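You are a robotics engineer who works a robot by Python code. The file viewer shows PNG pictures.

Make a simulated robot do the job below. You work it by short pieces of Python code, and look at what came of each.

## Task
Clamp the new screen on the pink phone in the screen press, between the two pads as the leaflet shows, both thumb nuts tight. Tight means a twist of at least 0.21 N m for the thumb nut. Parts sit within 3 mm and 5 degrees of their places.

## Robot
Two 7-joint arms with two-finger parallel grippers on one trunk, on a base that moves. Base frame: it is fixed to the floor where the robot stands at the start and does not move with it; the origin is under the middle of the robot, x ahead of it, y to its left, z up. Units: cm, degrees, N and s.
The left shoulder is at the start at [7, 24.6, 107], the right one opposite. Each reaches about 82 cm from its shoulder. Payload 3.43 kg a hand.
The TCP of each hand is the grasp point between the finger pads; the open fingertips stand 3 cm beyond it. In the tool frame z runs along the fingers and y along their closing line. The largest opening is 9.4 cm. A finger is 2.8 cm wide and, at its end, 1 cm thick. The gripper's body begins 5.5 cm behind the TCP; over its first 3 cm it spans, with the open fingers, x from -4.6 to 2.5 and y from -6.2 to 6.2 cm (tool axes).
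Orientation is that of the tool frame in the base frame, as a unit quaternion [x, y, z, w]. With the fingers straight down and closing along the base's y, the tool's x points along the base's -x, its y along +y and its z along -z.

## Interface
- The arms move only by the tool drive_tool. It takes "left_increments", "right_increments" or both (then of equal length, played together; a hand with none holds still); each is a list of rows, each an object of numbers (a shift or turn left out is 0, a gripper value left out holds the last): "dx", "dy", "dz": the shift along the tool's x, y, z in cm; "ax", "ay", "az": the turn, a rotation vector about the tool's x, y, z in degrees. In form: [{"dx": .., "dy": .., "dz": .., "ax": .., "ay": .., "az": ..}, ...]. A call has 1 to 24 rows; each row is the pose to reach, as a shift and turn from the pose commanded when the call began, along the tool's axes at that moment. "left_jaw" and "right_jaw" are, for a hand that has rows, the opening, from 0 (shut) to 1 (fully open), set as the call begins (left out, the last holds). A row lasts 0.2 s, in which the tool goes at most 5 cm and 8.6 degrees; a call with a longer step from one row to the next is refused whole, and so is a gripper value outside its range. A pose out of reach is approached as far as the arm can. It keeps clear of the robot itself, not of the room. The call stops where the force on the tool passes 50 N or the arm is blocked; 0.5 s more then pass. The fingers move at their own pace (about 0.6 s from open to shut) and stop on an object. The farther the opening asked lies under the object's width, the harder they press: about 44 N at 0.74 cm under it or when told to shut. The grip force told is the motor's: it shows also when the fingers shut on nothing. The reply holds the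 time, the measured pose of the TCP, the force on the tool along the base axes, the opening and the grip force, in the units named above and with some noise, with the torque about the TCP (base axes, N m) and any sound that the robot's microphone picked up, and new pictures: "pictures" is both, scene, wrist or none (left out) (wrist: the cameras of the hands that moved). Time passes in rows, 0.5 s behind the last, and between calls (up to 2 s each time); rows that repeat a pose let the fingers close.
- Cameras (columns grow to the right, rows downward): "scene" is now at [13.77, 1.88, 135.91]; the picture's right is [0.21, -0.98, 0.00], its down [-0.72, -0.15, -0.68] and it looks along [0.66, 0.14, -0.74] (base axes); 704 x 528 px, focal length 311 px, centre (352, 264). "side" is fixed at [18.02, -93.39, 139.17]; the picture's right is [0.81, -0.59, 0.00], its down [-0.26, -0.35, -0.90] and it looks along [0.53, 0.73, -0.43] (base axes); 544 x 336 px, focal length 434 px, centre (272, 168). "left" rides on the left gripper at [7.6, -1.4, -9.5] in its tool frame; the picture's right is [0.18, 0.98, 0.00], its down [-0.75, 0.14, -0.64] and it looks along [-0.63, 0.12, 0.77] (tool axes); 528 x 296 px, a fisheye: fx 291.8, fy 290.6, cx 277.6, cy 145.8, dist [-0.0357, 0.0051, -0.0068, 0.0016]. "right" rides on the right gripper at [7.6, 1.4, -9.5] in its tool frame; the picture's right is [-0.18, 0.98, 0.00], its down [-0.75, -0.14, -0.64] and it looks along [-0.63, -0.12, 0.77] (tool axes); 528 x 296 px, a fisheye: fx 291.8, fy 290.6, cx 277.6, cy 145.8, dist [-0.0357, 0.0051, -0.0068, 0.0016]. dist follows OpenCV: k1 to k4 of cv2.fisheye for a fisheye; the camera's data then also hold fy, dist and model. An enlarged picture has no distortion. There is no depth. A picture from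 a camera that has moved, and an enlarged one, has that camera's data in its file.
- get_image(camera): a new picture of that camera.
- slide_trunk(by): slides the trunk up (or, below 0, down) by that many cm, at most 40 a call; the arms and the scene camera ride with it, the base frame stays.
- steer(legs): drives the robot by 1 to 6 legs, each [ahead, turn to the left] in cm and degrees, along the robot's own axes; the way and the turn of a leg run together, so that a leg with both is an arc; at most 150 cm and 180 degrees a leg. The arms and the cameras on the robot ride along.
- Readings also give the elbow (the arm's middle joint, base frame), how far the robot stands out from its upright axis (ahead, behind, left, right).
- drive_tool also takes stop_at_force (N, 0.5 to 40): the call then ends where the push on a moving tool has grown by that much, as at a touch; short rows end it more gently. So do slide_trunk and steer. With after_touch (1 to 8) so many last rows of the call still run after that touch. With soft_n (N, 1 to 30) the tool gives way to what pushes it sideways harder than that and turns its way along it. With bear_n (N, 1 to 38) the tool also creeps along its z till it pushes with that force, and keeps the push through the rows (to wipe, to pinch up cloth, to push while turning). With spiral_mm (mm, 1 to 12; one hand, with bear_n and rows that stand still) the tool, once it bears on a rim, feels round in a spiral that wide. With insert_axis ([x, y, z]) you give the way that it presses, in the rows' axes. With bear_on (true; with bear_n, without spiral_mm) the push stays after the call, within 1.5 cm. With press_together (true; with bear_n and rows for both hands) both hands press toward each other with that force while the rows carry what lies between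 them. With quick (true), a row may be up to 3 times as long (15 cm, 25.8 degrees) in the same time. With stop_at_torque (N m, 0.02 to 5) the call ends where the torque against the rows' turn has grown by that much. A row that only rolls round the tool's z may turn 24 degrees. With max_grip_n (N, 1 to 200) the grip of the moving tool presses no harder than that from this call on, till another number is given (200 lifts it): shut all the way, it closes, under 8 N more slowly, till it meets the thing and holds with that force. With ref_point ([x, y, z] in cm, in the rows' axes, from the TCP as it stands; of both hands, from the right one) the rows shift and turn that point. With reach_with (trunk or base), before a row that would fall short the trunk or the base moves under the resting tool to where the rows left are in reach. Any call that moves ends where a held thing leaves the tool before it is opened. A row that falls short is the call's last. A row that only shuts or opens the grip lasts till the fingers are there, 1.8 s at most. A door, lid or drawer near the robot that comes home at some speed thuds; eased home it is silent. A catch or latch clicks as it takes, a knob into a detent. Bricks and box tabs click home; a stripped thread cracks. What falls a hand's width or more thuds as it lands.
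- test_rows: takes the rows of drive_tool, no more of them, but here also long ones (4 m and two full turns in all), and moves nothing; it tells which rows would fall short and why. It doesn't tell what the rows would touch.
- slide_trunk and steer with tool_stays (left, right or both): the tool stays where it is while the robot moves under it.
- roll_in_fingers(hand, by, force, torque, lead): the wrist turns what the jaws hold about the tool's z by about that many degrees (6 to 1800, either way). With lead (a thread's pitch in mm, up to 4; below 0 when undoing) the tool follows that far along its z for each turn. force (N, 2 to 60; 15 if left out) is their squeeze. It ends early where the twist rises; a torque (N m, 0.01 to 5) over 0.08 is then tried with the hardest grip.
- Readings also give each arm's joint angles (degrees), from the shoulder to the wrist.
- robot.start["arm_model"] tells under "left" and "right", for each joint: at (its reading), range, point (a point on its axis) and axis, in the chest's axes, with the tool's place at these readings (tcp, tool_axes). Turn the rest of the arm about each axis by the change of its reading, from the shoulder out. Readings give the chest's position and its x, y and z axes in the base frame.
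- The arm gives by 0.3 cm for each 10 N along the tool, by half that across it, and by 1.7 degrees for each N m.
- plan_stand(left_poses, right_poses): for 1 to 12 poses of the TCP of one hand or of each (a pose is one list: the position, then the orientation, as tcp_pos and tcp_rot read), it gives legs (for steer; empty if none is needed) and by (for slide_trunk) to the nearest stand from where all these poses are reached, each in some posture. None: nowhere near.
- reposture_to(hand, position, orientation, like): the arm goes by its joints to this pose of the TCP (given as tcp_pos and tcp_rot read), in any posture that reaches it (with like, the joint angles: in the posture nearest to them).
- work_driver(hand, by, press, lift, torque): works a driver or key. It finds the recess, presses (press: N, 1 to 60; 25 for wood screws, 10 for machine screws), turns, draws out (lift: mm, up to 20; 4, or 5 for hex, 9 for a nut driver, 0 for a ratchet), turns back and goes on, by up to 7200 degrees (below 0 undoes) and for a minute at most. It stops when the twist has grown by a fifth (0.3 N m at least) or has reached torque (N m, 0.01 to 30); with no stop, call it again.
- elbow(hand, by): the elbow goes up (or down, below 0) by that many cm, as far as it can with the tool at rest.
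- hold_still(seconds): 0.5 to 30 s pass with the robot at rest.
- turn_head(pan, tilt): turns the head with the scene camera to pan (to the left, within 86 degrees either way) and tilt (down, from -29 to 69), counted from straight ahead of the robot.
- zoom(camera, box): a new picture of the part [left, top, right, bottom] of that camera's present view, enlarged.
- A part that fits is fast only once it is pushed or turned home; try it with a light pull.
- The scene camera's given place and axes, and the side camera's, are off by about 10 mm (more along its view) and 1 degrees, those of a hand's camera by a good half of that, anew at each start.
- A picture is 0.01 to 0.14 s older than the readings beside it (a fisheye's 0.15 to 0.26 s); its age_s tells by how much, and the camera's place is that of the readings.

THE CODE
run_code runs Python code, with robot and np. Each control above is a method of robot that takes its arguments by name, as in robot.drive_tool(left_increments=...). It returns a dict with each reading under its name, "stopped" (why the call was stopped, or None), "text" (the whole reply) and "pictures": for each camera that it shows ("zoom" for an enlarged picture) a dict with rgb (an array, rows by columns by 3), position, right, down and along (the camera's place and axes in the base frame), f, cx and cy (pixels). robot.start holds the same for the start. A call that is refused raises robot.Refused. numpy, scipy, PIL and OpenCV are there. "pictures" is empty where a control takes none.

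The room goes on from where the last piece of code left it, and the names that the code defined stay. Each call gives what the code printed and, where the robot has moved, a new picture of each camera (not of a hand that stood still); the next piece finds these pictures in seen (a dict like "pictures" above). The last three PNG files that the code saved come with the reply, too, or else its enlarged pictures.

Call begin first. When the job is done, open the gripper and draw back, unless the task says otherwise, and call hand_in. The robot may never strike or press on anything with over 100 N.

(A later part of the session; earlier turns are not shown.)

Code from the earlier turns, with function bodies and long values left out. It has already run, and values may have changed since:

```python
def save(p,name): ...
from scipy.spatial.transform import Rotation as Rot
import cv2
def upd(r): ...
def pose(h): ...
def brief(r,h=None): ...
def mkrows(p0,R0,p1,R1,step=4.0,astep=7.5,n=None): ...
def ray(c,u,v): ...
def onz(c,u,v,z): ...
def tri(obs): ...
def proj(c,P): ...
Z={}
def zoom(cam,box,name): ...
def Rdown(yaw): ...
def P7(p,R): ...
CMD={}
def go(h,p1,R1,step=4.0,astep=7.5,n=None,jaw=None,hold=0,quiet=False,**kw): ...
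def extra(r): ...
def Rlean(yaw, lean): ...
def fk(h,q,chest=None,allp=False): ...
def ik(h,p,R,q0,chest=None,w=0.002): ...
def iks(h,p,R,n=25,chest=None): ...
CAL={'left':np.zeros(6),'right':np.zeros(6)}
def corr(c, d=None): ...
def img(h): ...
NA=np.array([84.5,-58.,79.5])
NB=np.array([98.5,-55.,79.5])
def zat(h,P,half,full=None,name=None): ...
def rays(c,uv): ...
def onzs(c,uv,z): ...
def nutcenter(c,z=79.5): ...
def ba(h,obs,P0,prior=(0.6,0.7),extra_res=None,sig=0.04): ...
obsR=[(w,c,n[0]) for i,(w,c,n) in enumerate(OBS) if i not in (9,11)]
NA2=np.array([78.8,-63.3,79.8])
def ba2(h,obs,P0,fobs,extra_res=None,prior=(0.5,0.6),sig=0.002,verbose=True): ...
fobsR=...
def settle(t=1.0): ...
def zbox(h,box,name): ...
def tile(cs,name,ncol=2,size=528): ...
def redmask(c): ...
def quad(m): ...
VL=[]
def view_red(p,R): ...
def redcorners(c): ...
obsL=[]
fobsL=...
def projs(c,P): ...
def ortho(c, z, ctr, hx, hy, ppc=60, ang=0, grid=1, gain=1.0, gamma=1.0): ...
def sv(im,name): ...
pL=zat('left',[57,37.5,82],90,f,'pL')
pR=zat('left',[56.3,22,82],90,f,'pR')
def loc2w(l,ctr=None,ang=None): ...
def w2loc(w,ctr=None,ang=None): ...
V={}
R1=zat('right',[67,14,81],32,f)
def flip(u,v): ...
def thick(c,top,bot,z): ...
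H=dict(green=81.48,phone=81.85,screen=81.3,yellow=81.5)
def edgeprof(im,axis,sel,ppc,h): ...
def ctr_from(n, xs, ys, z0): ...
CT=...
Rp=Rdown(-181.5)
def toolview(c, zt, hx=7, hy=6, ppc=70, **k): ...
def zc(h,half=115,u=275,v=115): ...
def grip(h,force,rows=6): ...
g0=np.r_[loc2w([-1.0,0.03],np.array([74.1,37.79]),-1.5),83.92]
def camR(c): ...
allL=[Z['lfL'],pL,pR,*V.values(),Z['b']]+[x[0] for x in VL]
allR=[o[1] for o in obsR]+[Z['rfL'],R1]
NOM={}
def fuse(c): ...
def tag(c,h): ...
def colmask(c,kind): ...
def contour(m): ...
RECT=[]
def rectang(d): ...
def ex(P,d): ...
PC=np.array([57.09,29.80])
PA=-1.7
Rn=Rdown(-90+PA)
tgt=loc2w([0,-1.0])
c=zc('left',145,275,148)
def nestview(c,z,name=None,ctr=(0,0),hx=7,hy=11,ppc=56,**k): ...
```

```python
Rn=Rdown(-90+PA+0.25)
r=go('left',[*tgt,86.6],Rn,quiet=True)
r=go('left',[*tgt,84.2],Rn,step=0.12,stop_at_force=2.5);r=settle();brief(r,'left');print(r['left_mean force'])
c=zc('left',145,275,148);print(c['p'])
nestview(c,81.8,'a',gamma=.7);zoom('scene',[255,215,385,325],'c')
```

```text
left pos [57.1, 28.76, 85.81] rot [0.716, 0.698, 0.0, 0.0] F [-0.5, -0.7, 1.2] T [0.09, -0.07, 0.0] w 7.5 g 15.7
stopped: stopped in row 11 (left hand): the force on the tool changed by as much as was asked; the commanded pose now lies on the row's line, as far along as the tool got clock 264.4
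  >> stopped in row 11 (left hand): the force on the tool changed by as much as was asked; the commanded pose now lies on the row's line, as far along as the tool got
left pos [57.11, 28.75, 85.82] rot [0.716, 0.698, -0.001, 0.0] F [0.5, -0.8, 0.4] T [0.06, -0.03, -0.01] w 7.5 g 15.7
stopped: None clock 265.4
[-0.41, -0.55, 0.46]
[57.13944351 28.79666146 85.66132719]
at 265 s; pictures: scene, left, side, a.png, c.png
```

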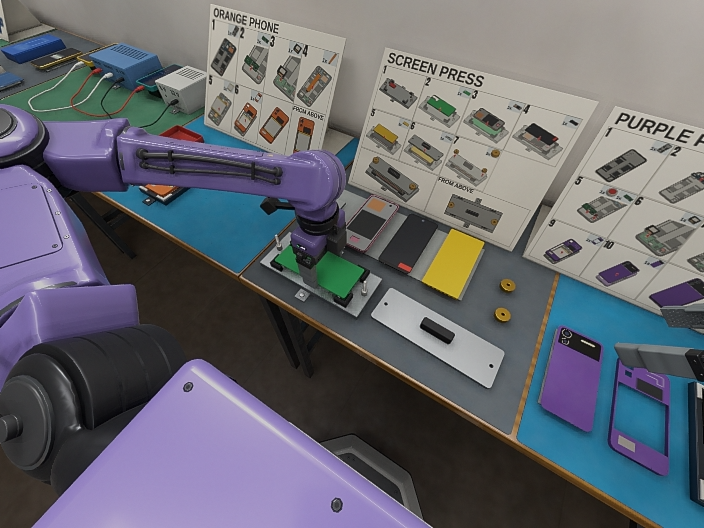

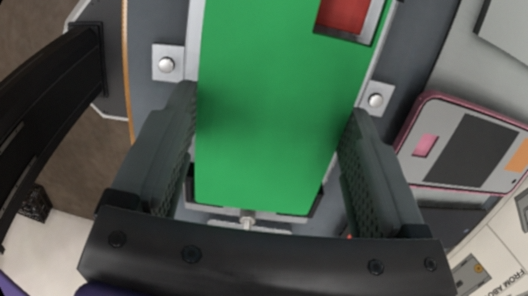

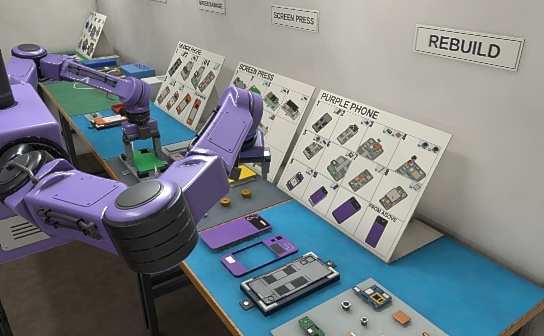

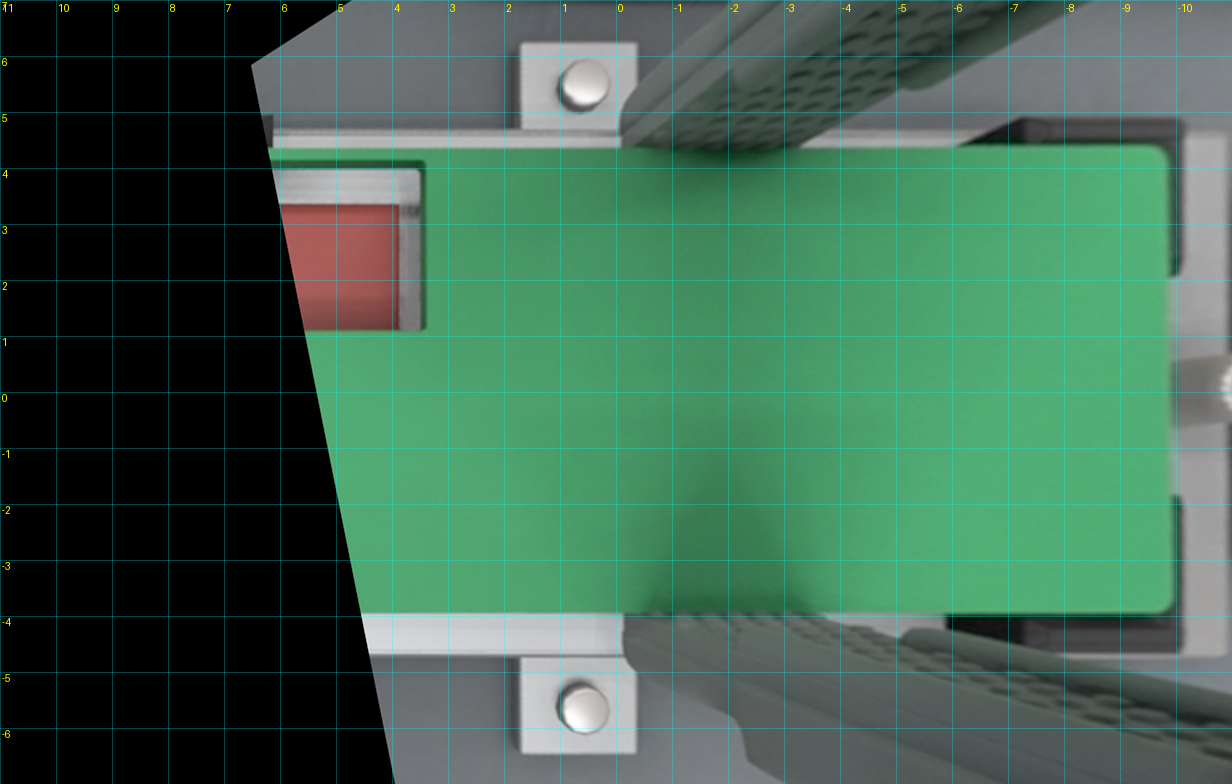

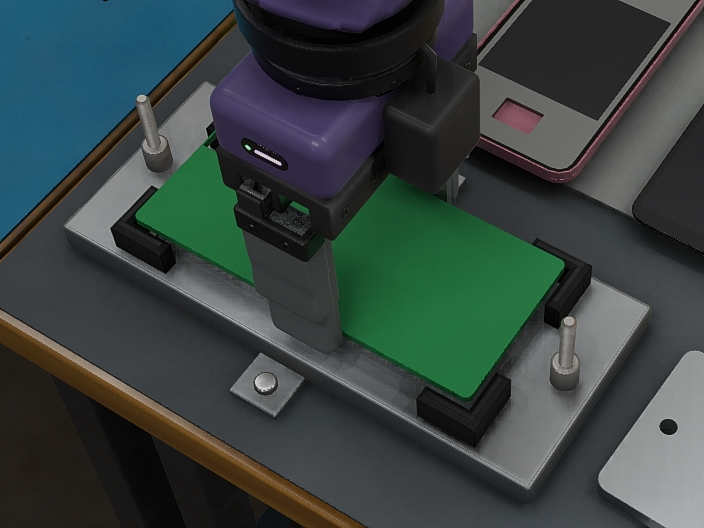

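```python
r=go('right',[58,3,93],Rlean(85,30),step=3,quiet=True);settle()
a=zoom('scene',[265,228,315,283],'a');b=zoom('scene',[325,262,380,317],'b')
c=zat('right',[57,26,83],28,name='c')
```

```text
at 269 s; pictures: scene, right, side, a.png, b.png, c.png
```

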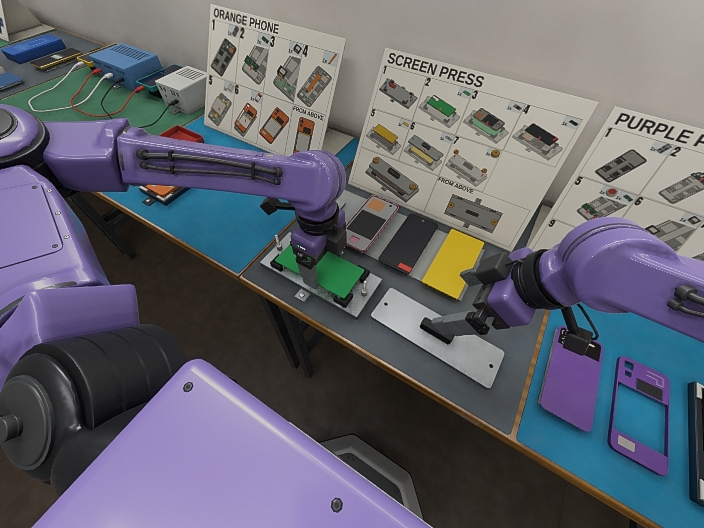

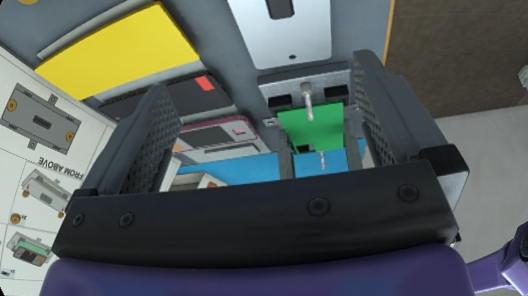

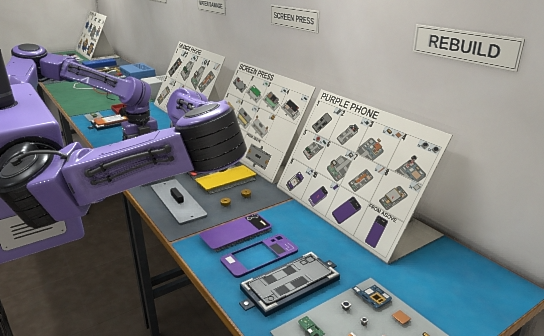

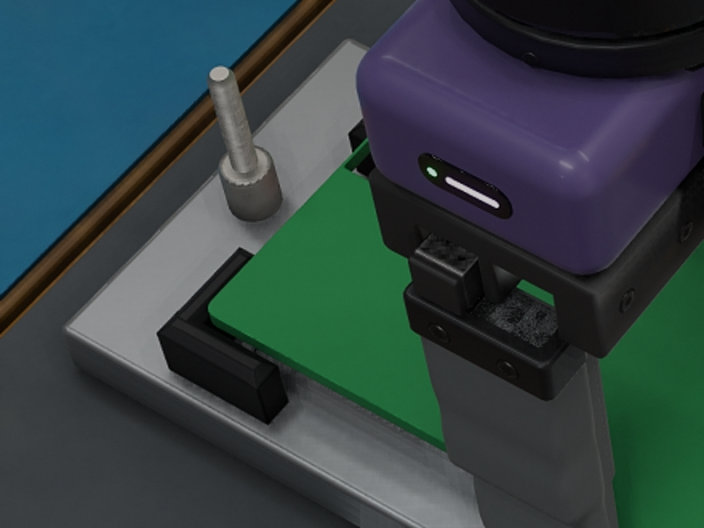

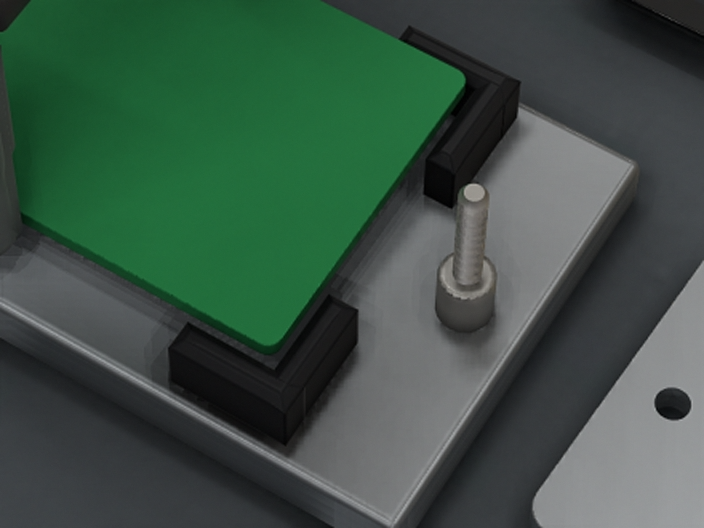

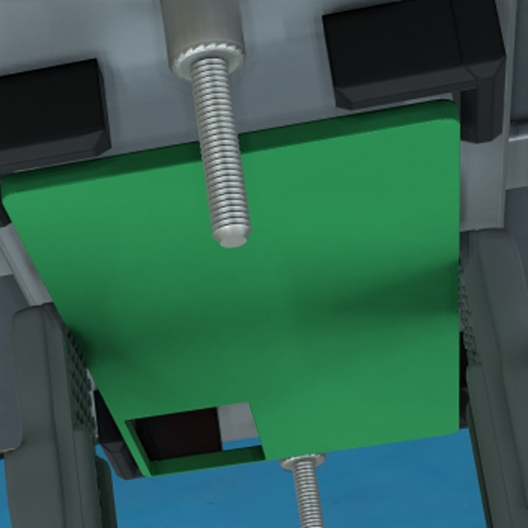

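```python
def rel(h,d=(0,0,0),yaw=0,**k):
    p,R=CMD.get(h) or pose(h)
    return go(h,p+np.array(d,float),Rot.from_euler('z',yaw,degrees=True)*R,**k)
r=rel('left',[0,-0.17,0.3],hold=1,quiet=True)
r=rel('left',[0,0,-1.9],step=0.1,stop_at_force=2.5);r=settle();brief(r,'left');print(r['left_mean force'])
c=zc('left',145,275,148);print(c['p'])
nestview(c,c['p'][2]-2.55,'a',gamma=.7);zoom('scene',[255,215,385,325],'b');c=zat('right',[57,26,83],34,name='c')
```

```text
left pos [57.17, 28.62, 85.65] rot [0.716, 0.699, -0.001, 0.002] F [0.3, -1.1, -0.6] T [-0.04, -0.02, 0.0] w 7.5 g 15.9
stopped: stopped in row 7 (left hand): the force on the tool changed by as much as was asked; the commanded pose now lies on the row's line, as far along as the tool got clock 271.1
  >> stopped in row 7 (left hand): the force on the tool changed by as much as was asked; the commanded pose now lies on the row's line, as far along as the tool got
left pos [57.18, 28.62, 85.66] rot [0.716, 0.699, -0.001, 0.001] F [-0.3, -0.2, -0.4] T [-0.01, 0.01, -0.03] w 7.5 g 15.8
stopped: None clock 272.1
[-0.05, 0.26, -0.6]
[57.25639945 28.63654225 85.56473062]
at 272 s; pictures: scene, side, a.png, b.png, c.png
```

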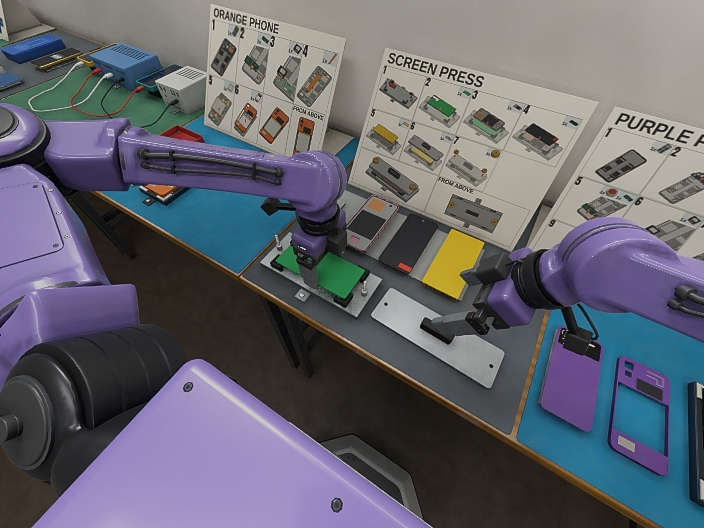

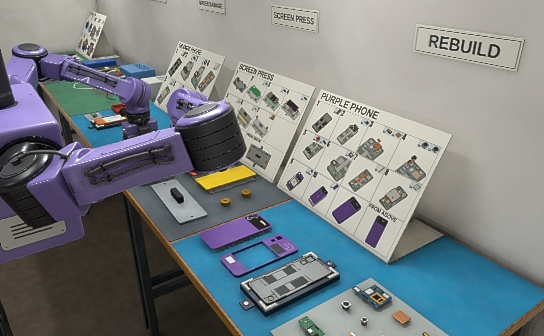

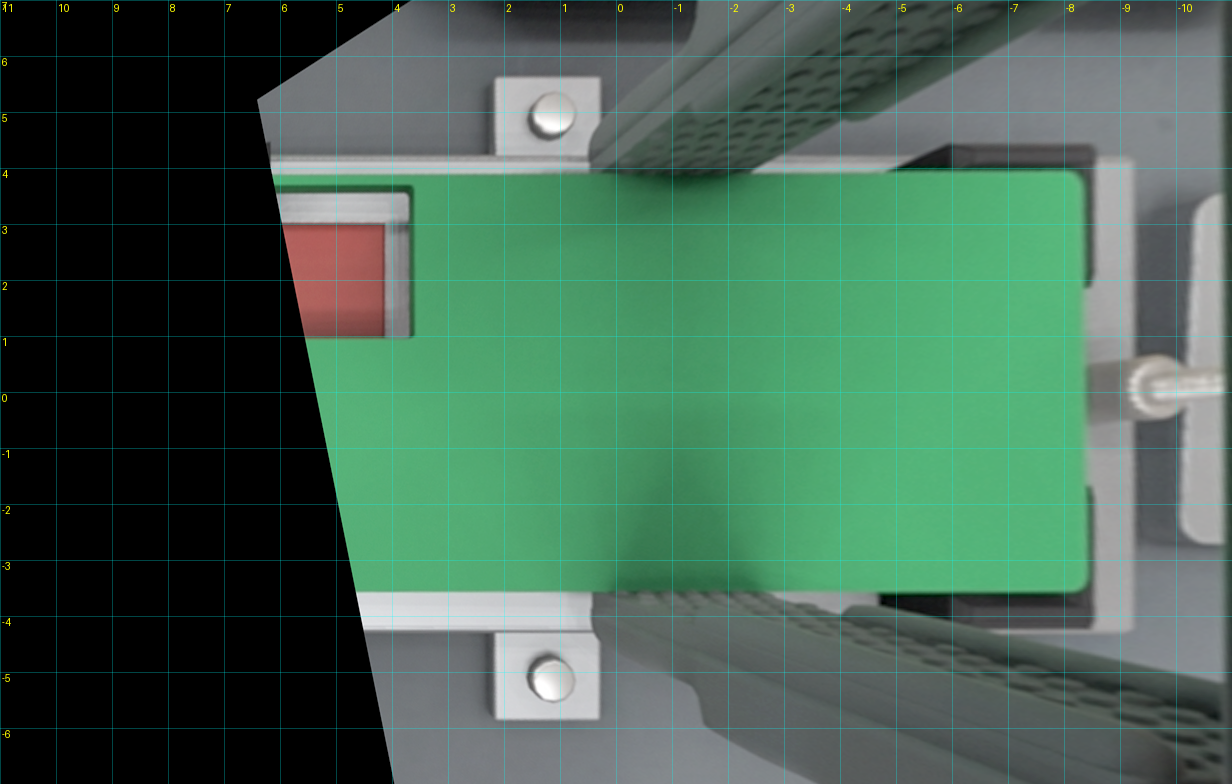

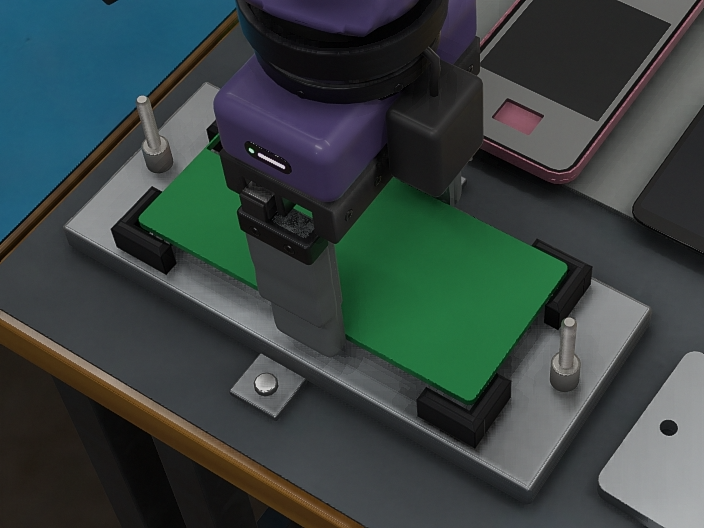

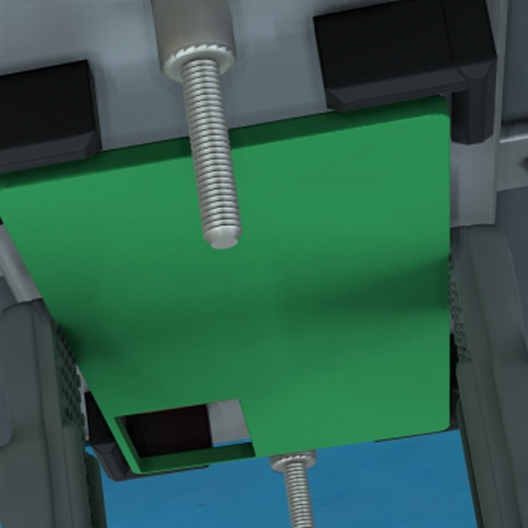

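```python
r=rel('left',[-0.11,0.03,0.25],hold=1,quiet=True)
r=rel('left',[0,0,-1.7],step=0.08,stop_at_force=4);r=settle();brief(r,'left');print(r['left_mean force'])
c=zc('left',145,275,148);print(c['p'])
nestview(c,c['p'][2]-2.55,'a',gamma=.7);zoom('scene',[255,215,385,325],'b');c=zat('right',[57,26,83],38,name='c')
```

```text
left pos [57.1, 28.56, 85.66] rot [0.716, 0.698, -0.001, 0.001] F [1.1, 0.4, 1.1] T [0.02, 0.0, -0.06] w 7.5 g 15.7
stopped: stopped in row 7 (left hand): the force on the tool changed by as much as was asked; the commanded pose now lies on the row's line, as far along as the tool got clock 274.8
  >> stopped in row 7 (left hand): the force on the tool changed by as much as was asked; the commanded pose now lies on the row's line, as far along as the tool got
left pos [57.1, 28.57, 85.66] rot [0.716, 0.698, -0.001, 0.001] F [0.2, -0.7, 1.0] T [0.04, -0.02, -0.02] w 7.5 g 15.8
stopped: None clock 275.8
[0.4, -0.12, 0.29]
[57.16974107 28.61853077 85.63661656]
at 276 s; pictures: scene, side, a.png, b.png, c.png
```

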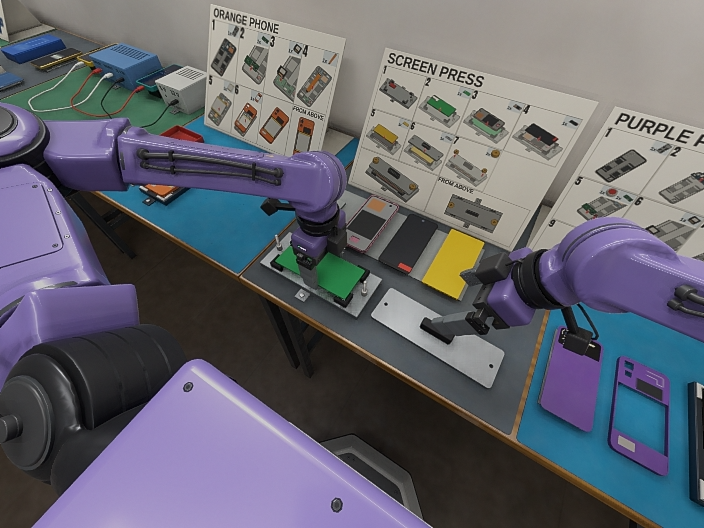

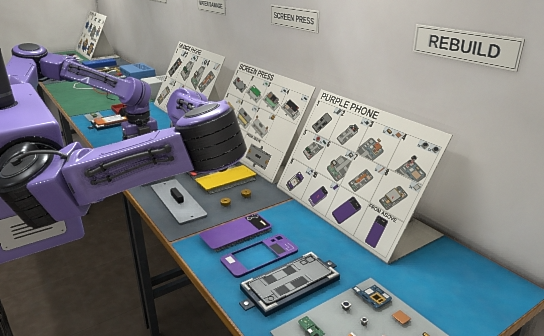

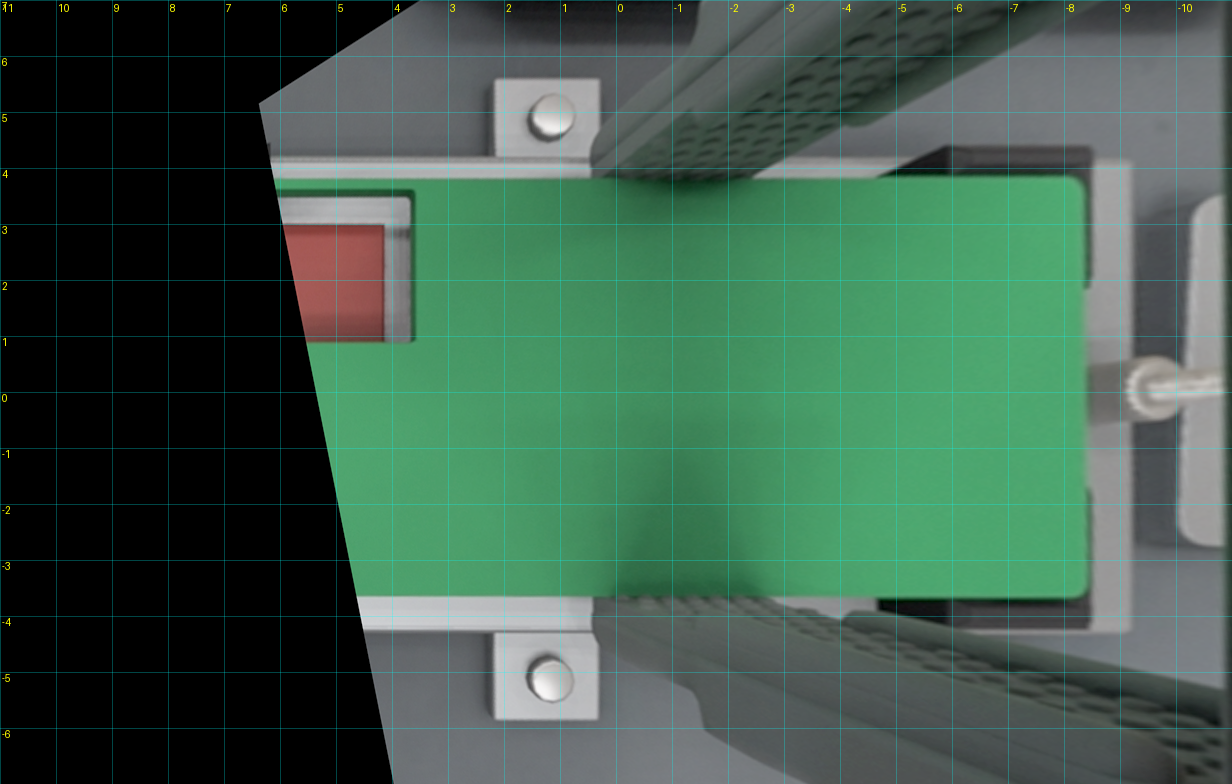

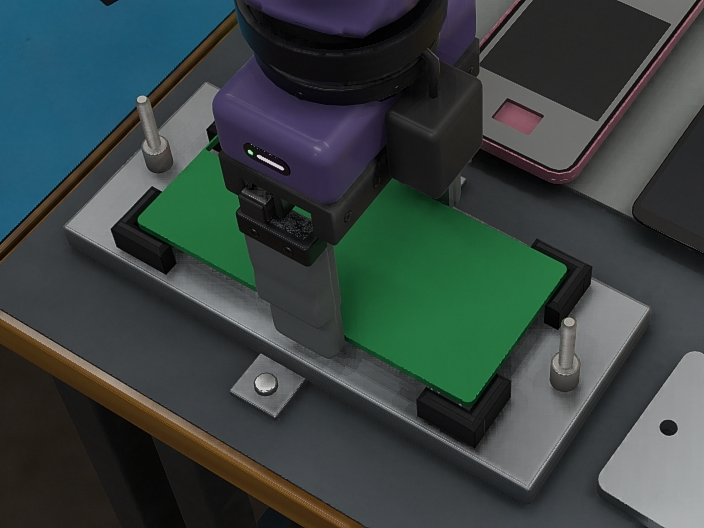

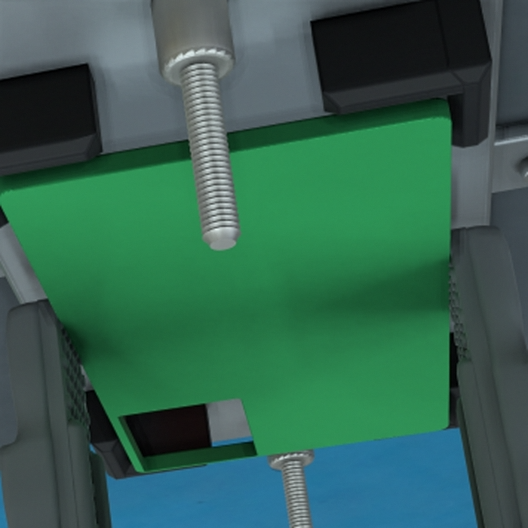

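```python
r=rel('left',[0.04,0.0,0.2],yaw=-0.25,hold=1,quiet=True)
r=rel('left',[0,0,-1.6],step=0.08,stop_at_force=4);r=settle();brief(r,'left');print(r['left_mean force'])
c=zc('left',145,275,148);print(c['p'])
nestview(c,c['p'][2]-2.55,'a',gamma=.7);zoom('scene',[255,215,385,325],'b');c=zat('right',[57,26,83],38,name='c')
```

```text
left pos [56.99, 28.8, 85.5] rot [0.719, 0.695, -0.006, 0.003] F [1.0, 0.2, 1.1] T [-0.06, 0.02, 0.03] w 7.5 g 15.7
stopped: stopped in row 7 (left hand): the force on the tool changed by as much as was asked; the commanded pose now lies on the row's line, as far along as the tool got clock 278.6
  >> stopped in row 7 (left hand): the force on the tool changed by as much as was asked; the commanded pose now lies on the row's line, as far along as the tool got
left pos [57.01, 28.78, 85.52] rot [0.718, 0.696, -0.001, 0.0] F [0.3, 0.4, -0.1] T [-0.04, 0.03, 0.03] w 7.5 g 16.0
stopped: None clock 279.6
[0.48, 0.17, 0.57]
[57.0794276  28.71847306 85.50251642]
at 280 s; pictures: scene, side, a.png, b.png, c.png
```

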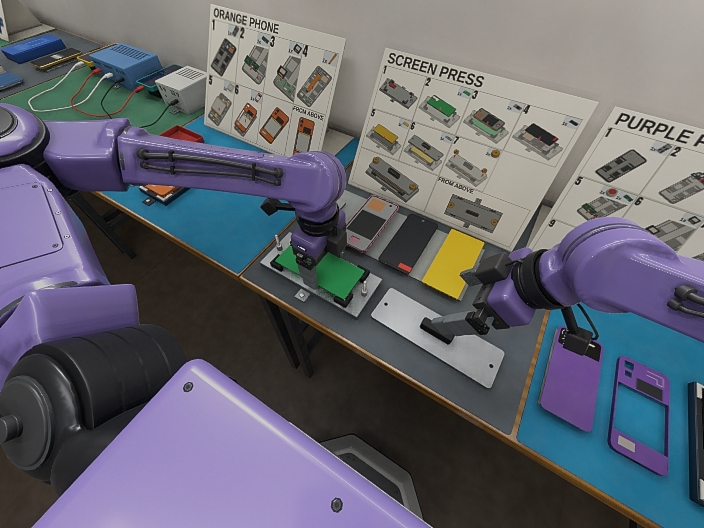

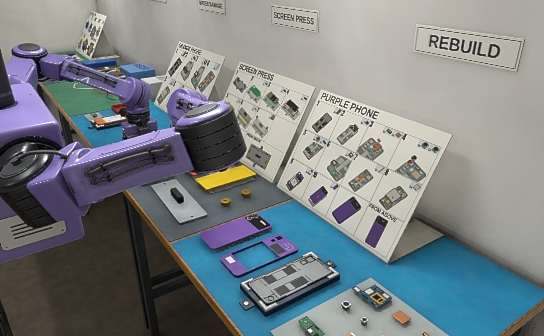

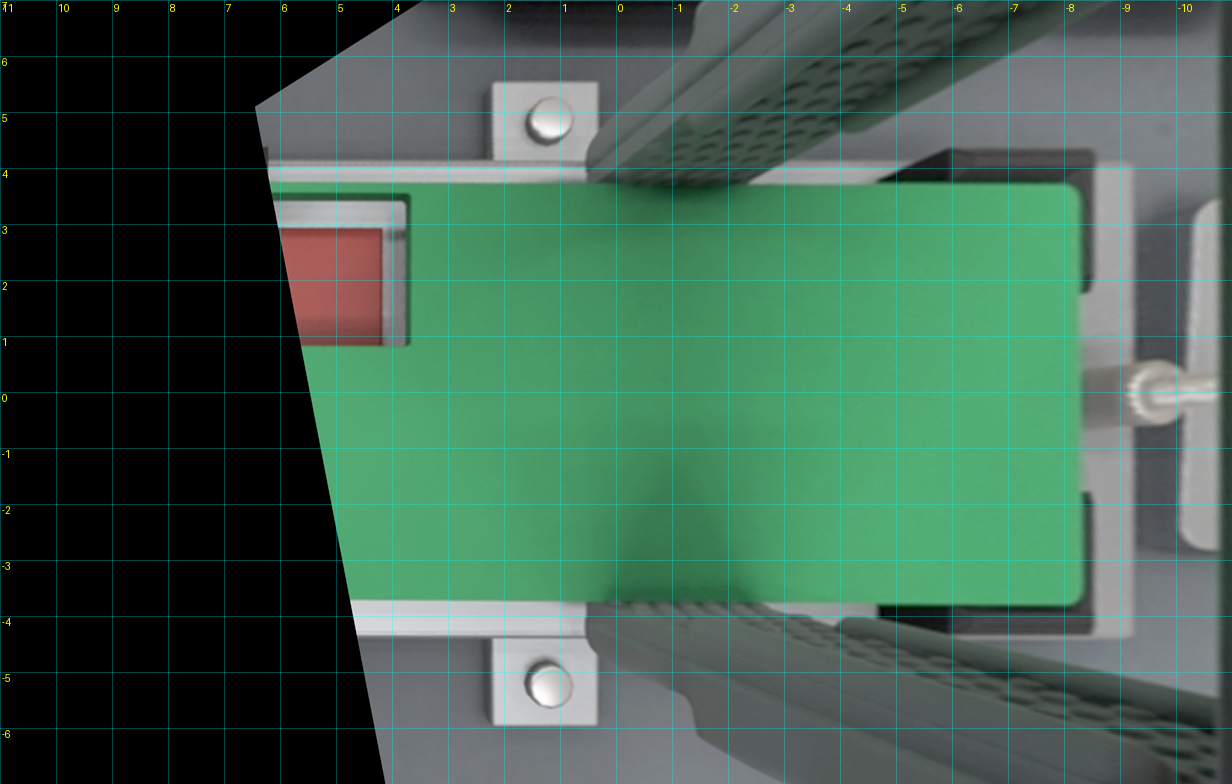

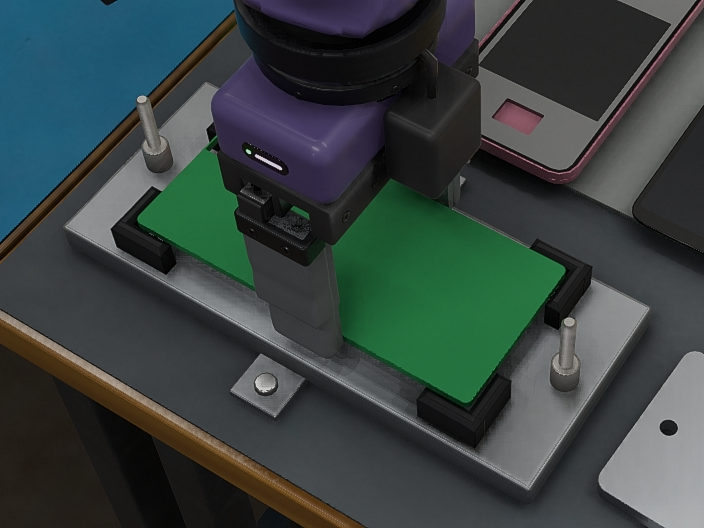

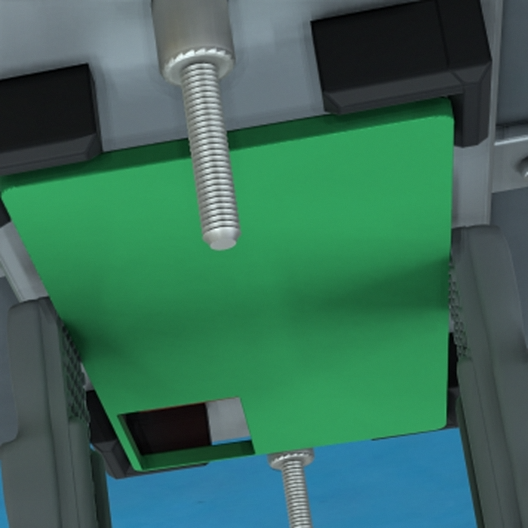

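```python
r=rel('left',[0.06,-0.02,0.0],hold=1)
r=rel('left',[0,0,-1.3],step=0.07,stop_at_force=5);r=settle();brief(r,'left');print(r['left_mean force'])
c=zc('left',145,275,148);print(c['p'])
nestview(c,c['p'][2]-2.55,'a',gamma=.7);zoom('scene',[255,215,385,325],'b');c=zat('right',[57,26,83],38,name='c')
```

```text
left pos [57.01, 28.78, 85.51] rot [0.718, 0.696, -0.001, 0.0] F [-0.5, 0.2, 0.1] T [-0.04, 0.03, 0.03] w 7.5 g 15.7
stopped: None clock 280.0
left pos [57.04, 28.71, 84.44] rot [0.718, 0.696, 0.0, 0.001] F [-0.8, 0.7, 0.9] T [-0.02, -0.04, 0.02] w 7.5 g 15.3
stopped: stopped in row 19 (left hand): the force on the tool changed by as much as was asked; the commanded pose now lies on the row's line, as far along as the tool got clock 284.3
  >> stopped in row 19 (left hand): the force on the tool changed by as much as was asked; the commanded pose now lies on the row's line, as far along as the tool got
left pos [57.04, 28.71, 84.44] rot [0.718, 0.696, 0.0, 0.001] F [-0.8, -0.2, 0.0] T [0.01, -0.01, 0.0] w 7.5 g 15.9
stopped: None clock 285.3
[-0.52, 0.26, 0.06]
[57.12523693 28.68488554 84.39431565]
at 285 s; pictures: scene, left, side, a.png, b.png, c.png
```

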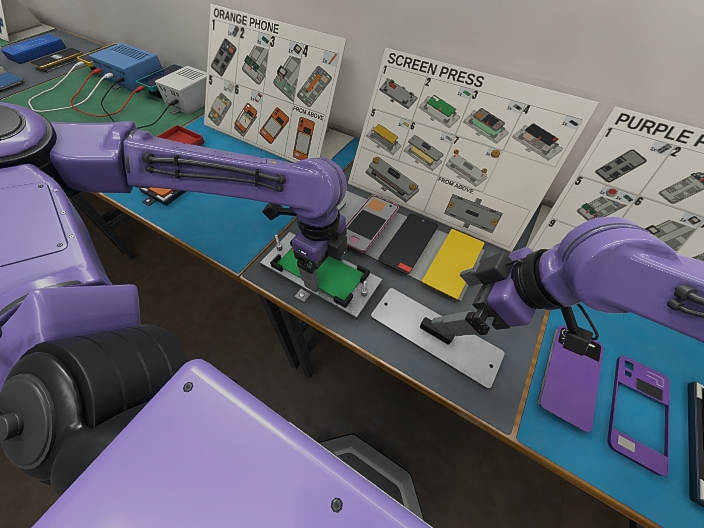

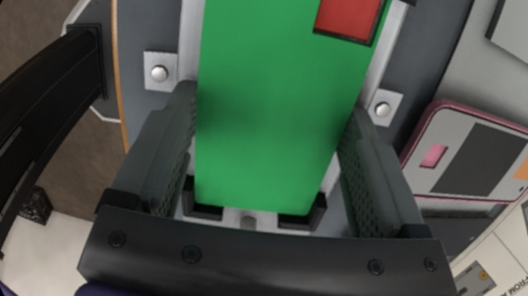

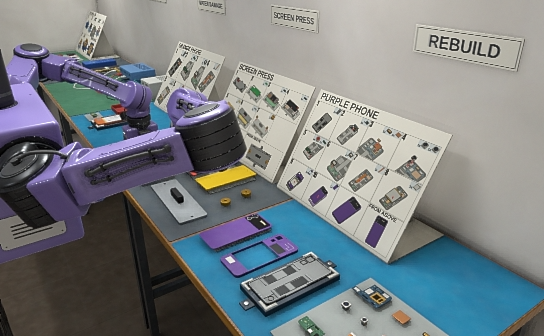

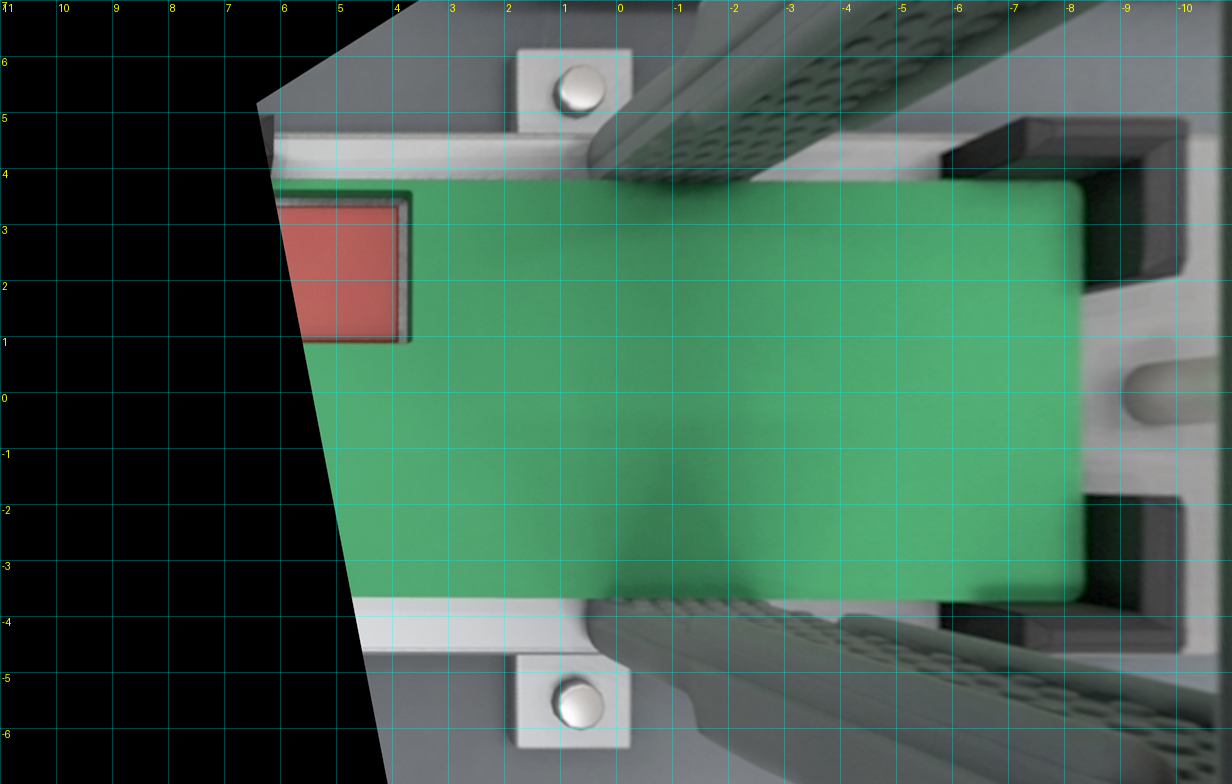

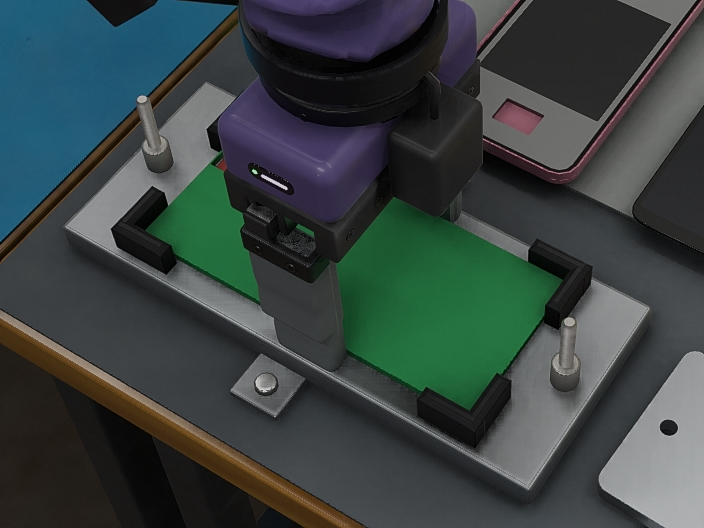

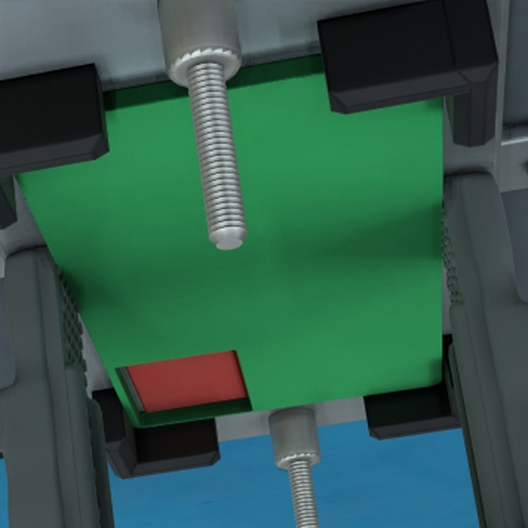

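```python
from scipy.ndimage import gaussian_filter1d
def edge1(im,ppc,hx,hy,axis,at,span,win=.35,sign=0,ch=None):
    # axis 0: edge at local x~at, averaged over y in span; axis 1: edge at local y~at, over x in span. sign=+1: brighter toward larger coordinate
    a=im.astype(float).mean(2) if ch is None else ch(im.astype(float))
    if axis==0:
        i0,i1=sorted([int((hy-s)*ppc) for s in span]);p=a[:,i0:i1].mean(1);h=hx
    else:
        i0,i1=sorted([int((hx-s)*ppc) for s in span]);p=a[i0:i1].mean(0);h=hy
    g=-gaussian_filter1d(p,1.2,order=1);g=g*sign if sign else abs(g)
    j0,j1=int((h-at-win)*ppc),int((h-at+win)*ppc);j=j0+np.argmax(g[j0:j1])
    d=.5*(g[j-1]-g[j+1])/(g[j-1]-2*g[j]+g[j+1]);return h-(j+d+.5)/ppc
ZT=80.25;WT=[None]
def tabpose(c,verbose=True):
    z=ZT
    for it in range(2):
        im=ortho(c,z,PC,8,6,80,PA,grid=0);E=lambda *a,**k:edge1(im,80,8,6,*a,**k)
        xf=E(0,7.05,(-.5,.9),win=.45,sign=-1);xn=E(0,-6.95,(-.5,.9),win=.45,sign=1)
        if WT[0] is None: WT[0]=xf-xn
        cz=corr(c)['position'][2];z=cz-(cz-z)*WT[0]/(xf-xn)
    ylf=E(1,1.1,(6.3,6.8),sign=-1);yln=E(1,1.1,(-6.7,-5.3),sign=-1);yrf=E(1,-1.2,(6.5,6.85),sign=1);yrn=E(1,-1.2,(-6.75,-6.2),sign=1)
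    ang=-np.degrees(((ylf-yln)/12.55+(yrf-yrn)/13.15)/2)*-1
    ctr=np.array([(xf+xn)/2,(ylf+yln+yrf+yrn)/4])
    t=w2loc(c['p'])-ctr;ty=np.degrees(np.arctan2(*c['R'].apply([0,1,0])[1::-1]))-PA
    out=dict(tcp=t,z=c['p'][2]+ZT-z,yaw=ty-ang,ctr=ctr,ang=ang)
    if verbose:print('tabs',np.round([xf,xn,ylf,yln,yrf,yrn],3),'| tcp in press',t.round(3),'z',round(out['z'],2),'yaw',round(out['yaw'],2),'(press off',ctr.round(2),round(ang,2),')')
    return out
cg=zc('left',145,275,148);G=tabpose(cg)
sv(toolview(cg,2.55,10,8,50),'a');sv(ortho(cg,ZT,PC,8,6,60,PA),'b')
r=rel('left',jaw=0.93,hold=3)
r=rel('left',[0,0,7],step=1.2)
```

```text
tabs [ 7.139 -7.036  1.056  1.065 -1.271 -1.235] | tcp in press [ 0.017 -1.017] z 84.39 yaw 0.03 (press off [ 0.05 -0.1 ] -0.1 )
left pos [57.13, 28.6, 84.41] rot [0.718, 0.696, 0.0, 0.0] F [-0.7, -0.3, -0.5] T [-0.04, 0.01, -0.01] w 8.74 g 0.1
stopped: None clock 286.5
left pos [57.12, 28.58, 91.47] rot [0.718, 0.696, 0.0, 0.001] F [-0.2, -0.6, 0.5] T [0.02, -0.04, 0.0] w 8.74 g 0.1
stopped: None clock 288.2
at 288 s; pictures: scene, left, side, a.png, b.png
```

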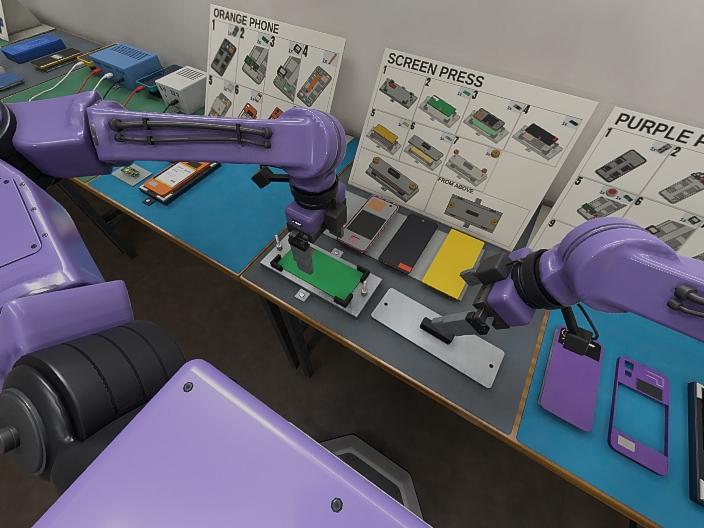

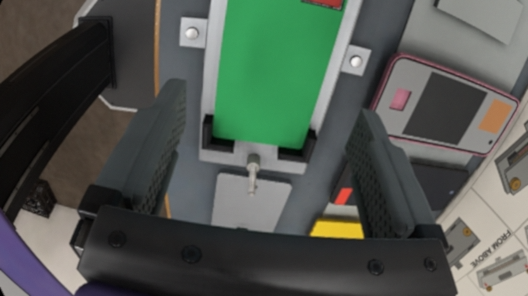

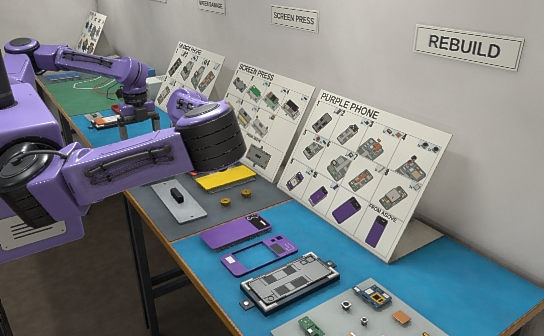

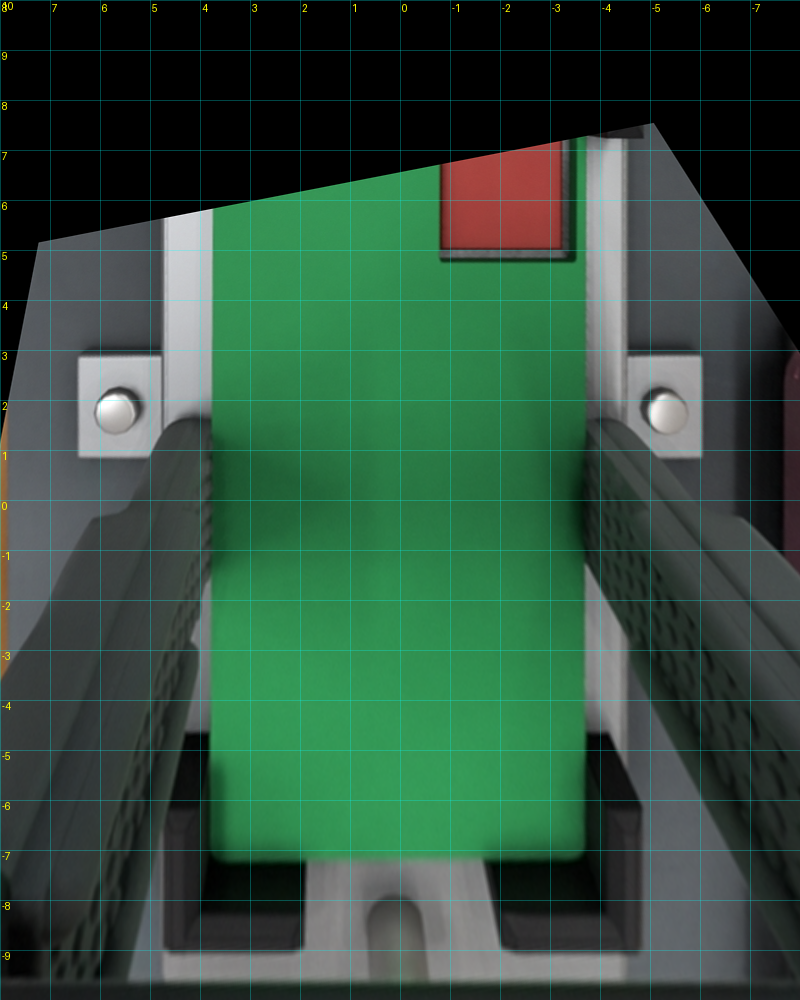

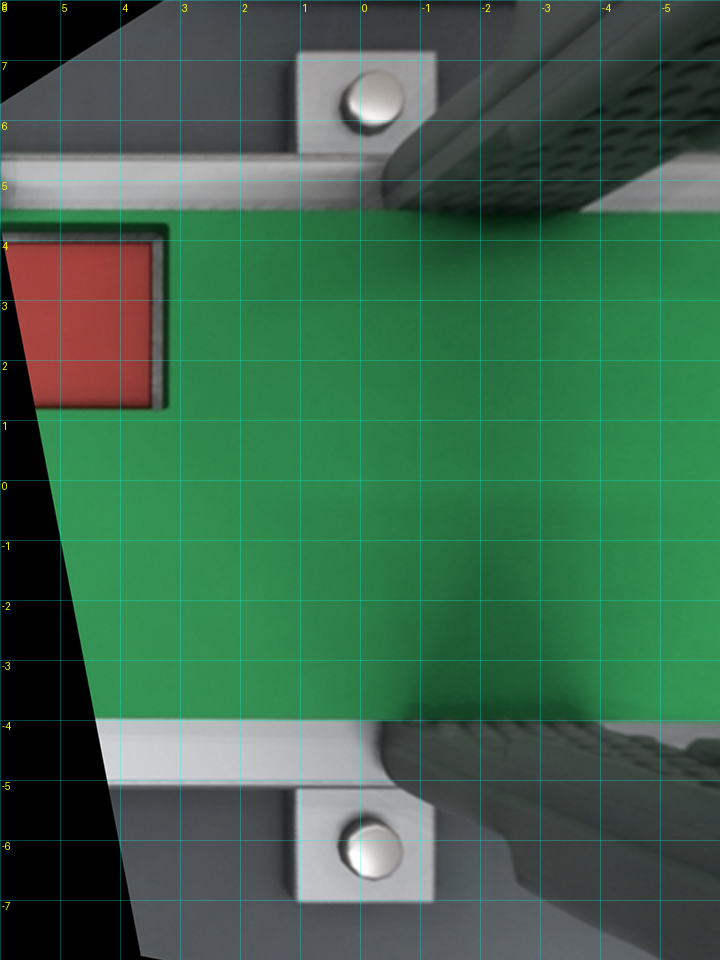

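```python
PC=np.array([57.13,29.72]);PA=-1.78
Rp=Rdown(-181.75)
r=go('right',[60,-16,98],Rlean(70,30),step=3,quiet=True)
gp=loc2w([-1.0,0.0],np.array([73.75,27.42]),-1.75)
r=go('left',[*gp,92],Rp,step=3,quiet=True,jaw=0.96)
r=go('left',[*gp,87.5],Rp,step=1.5,quiet=True);settle()
c=zc('left',145,275,148);print(c['p']);sv(toolview(c,c['p'][2]-81.8,10,7,56),'a')
```

```text
[72.87162169 27.29988965 87.51376607]
at 295 s; pictures: scene, right, left, side, a.png
```

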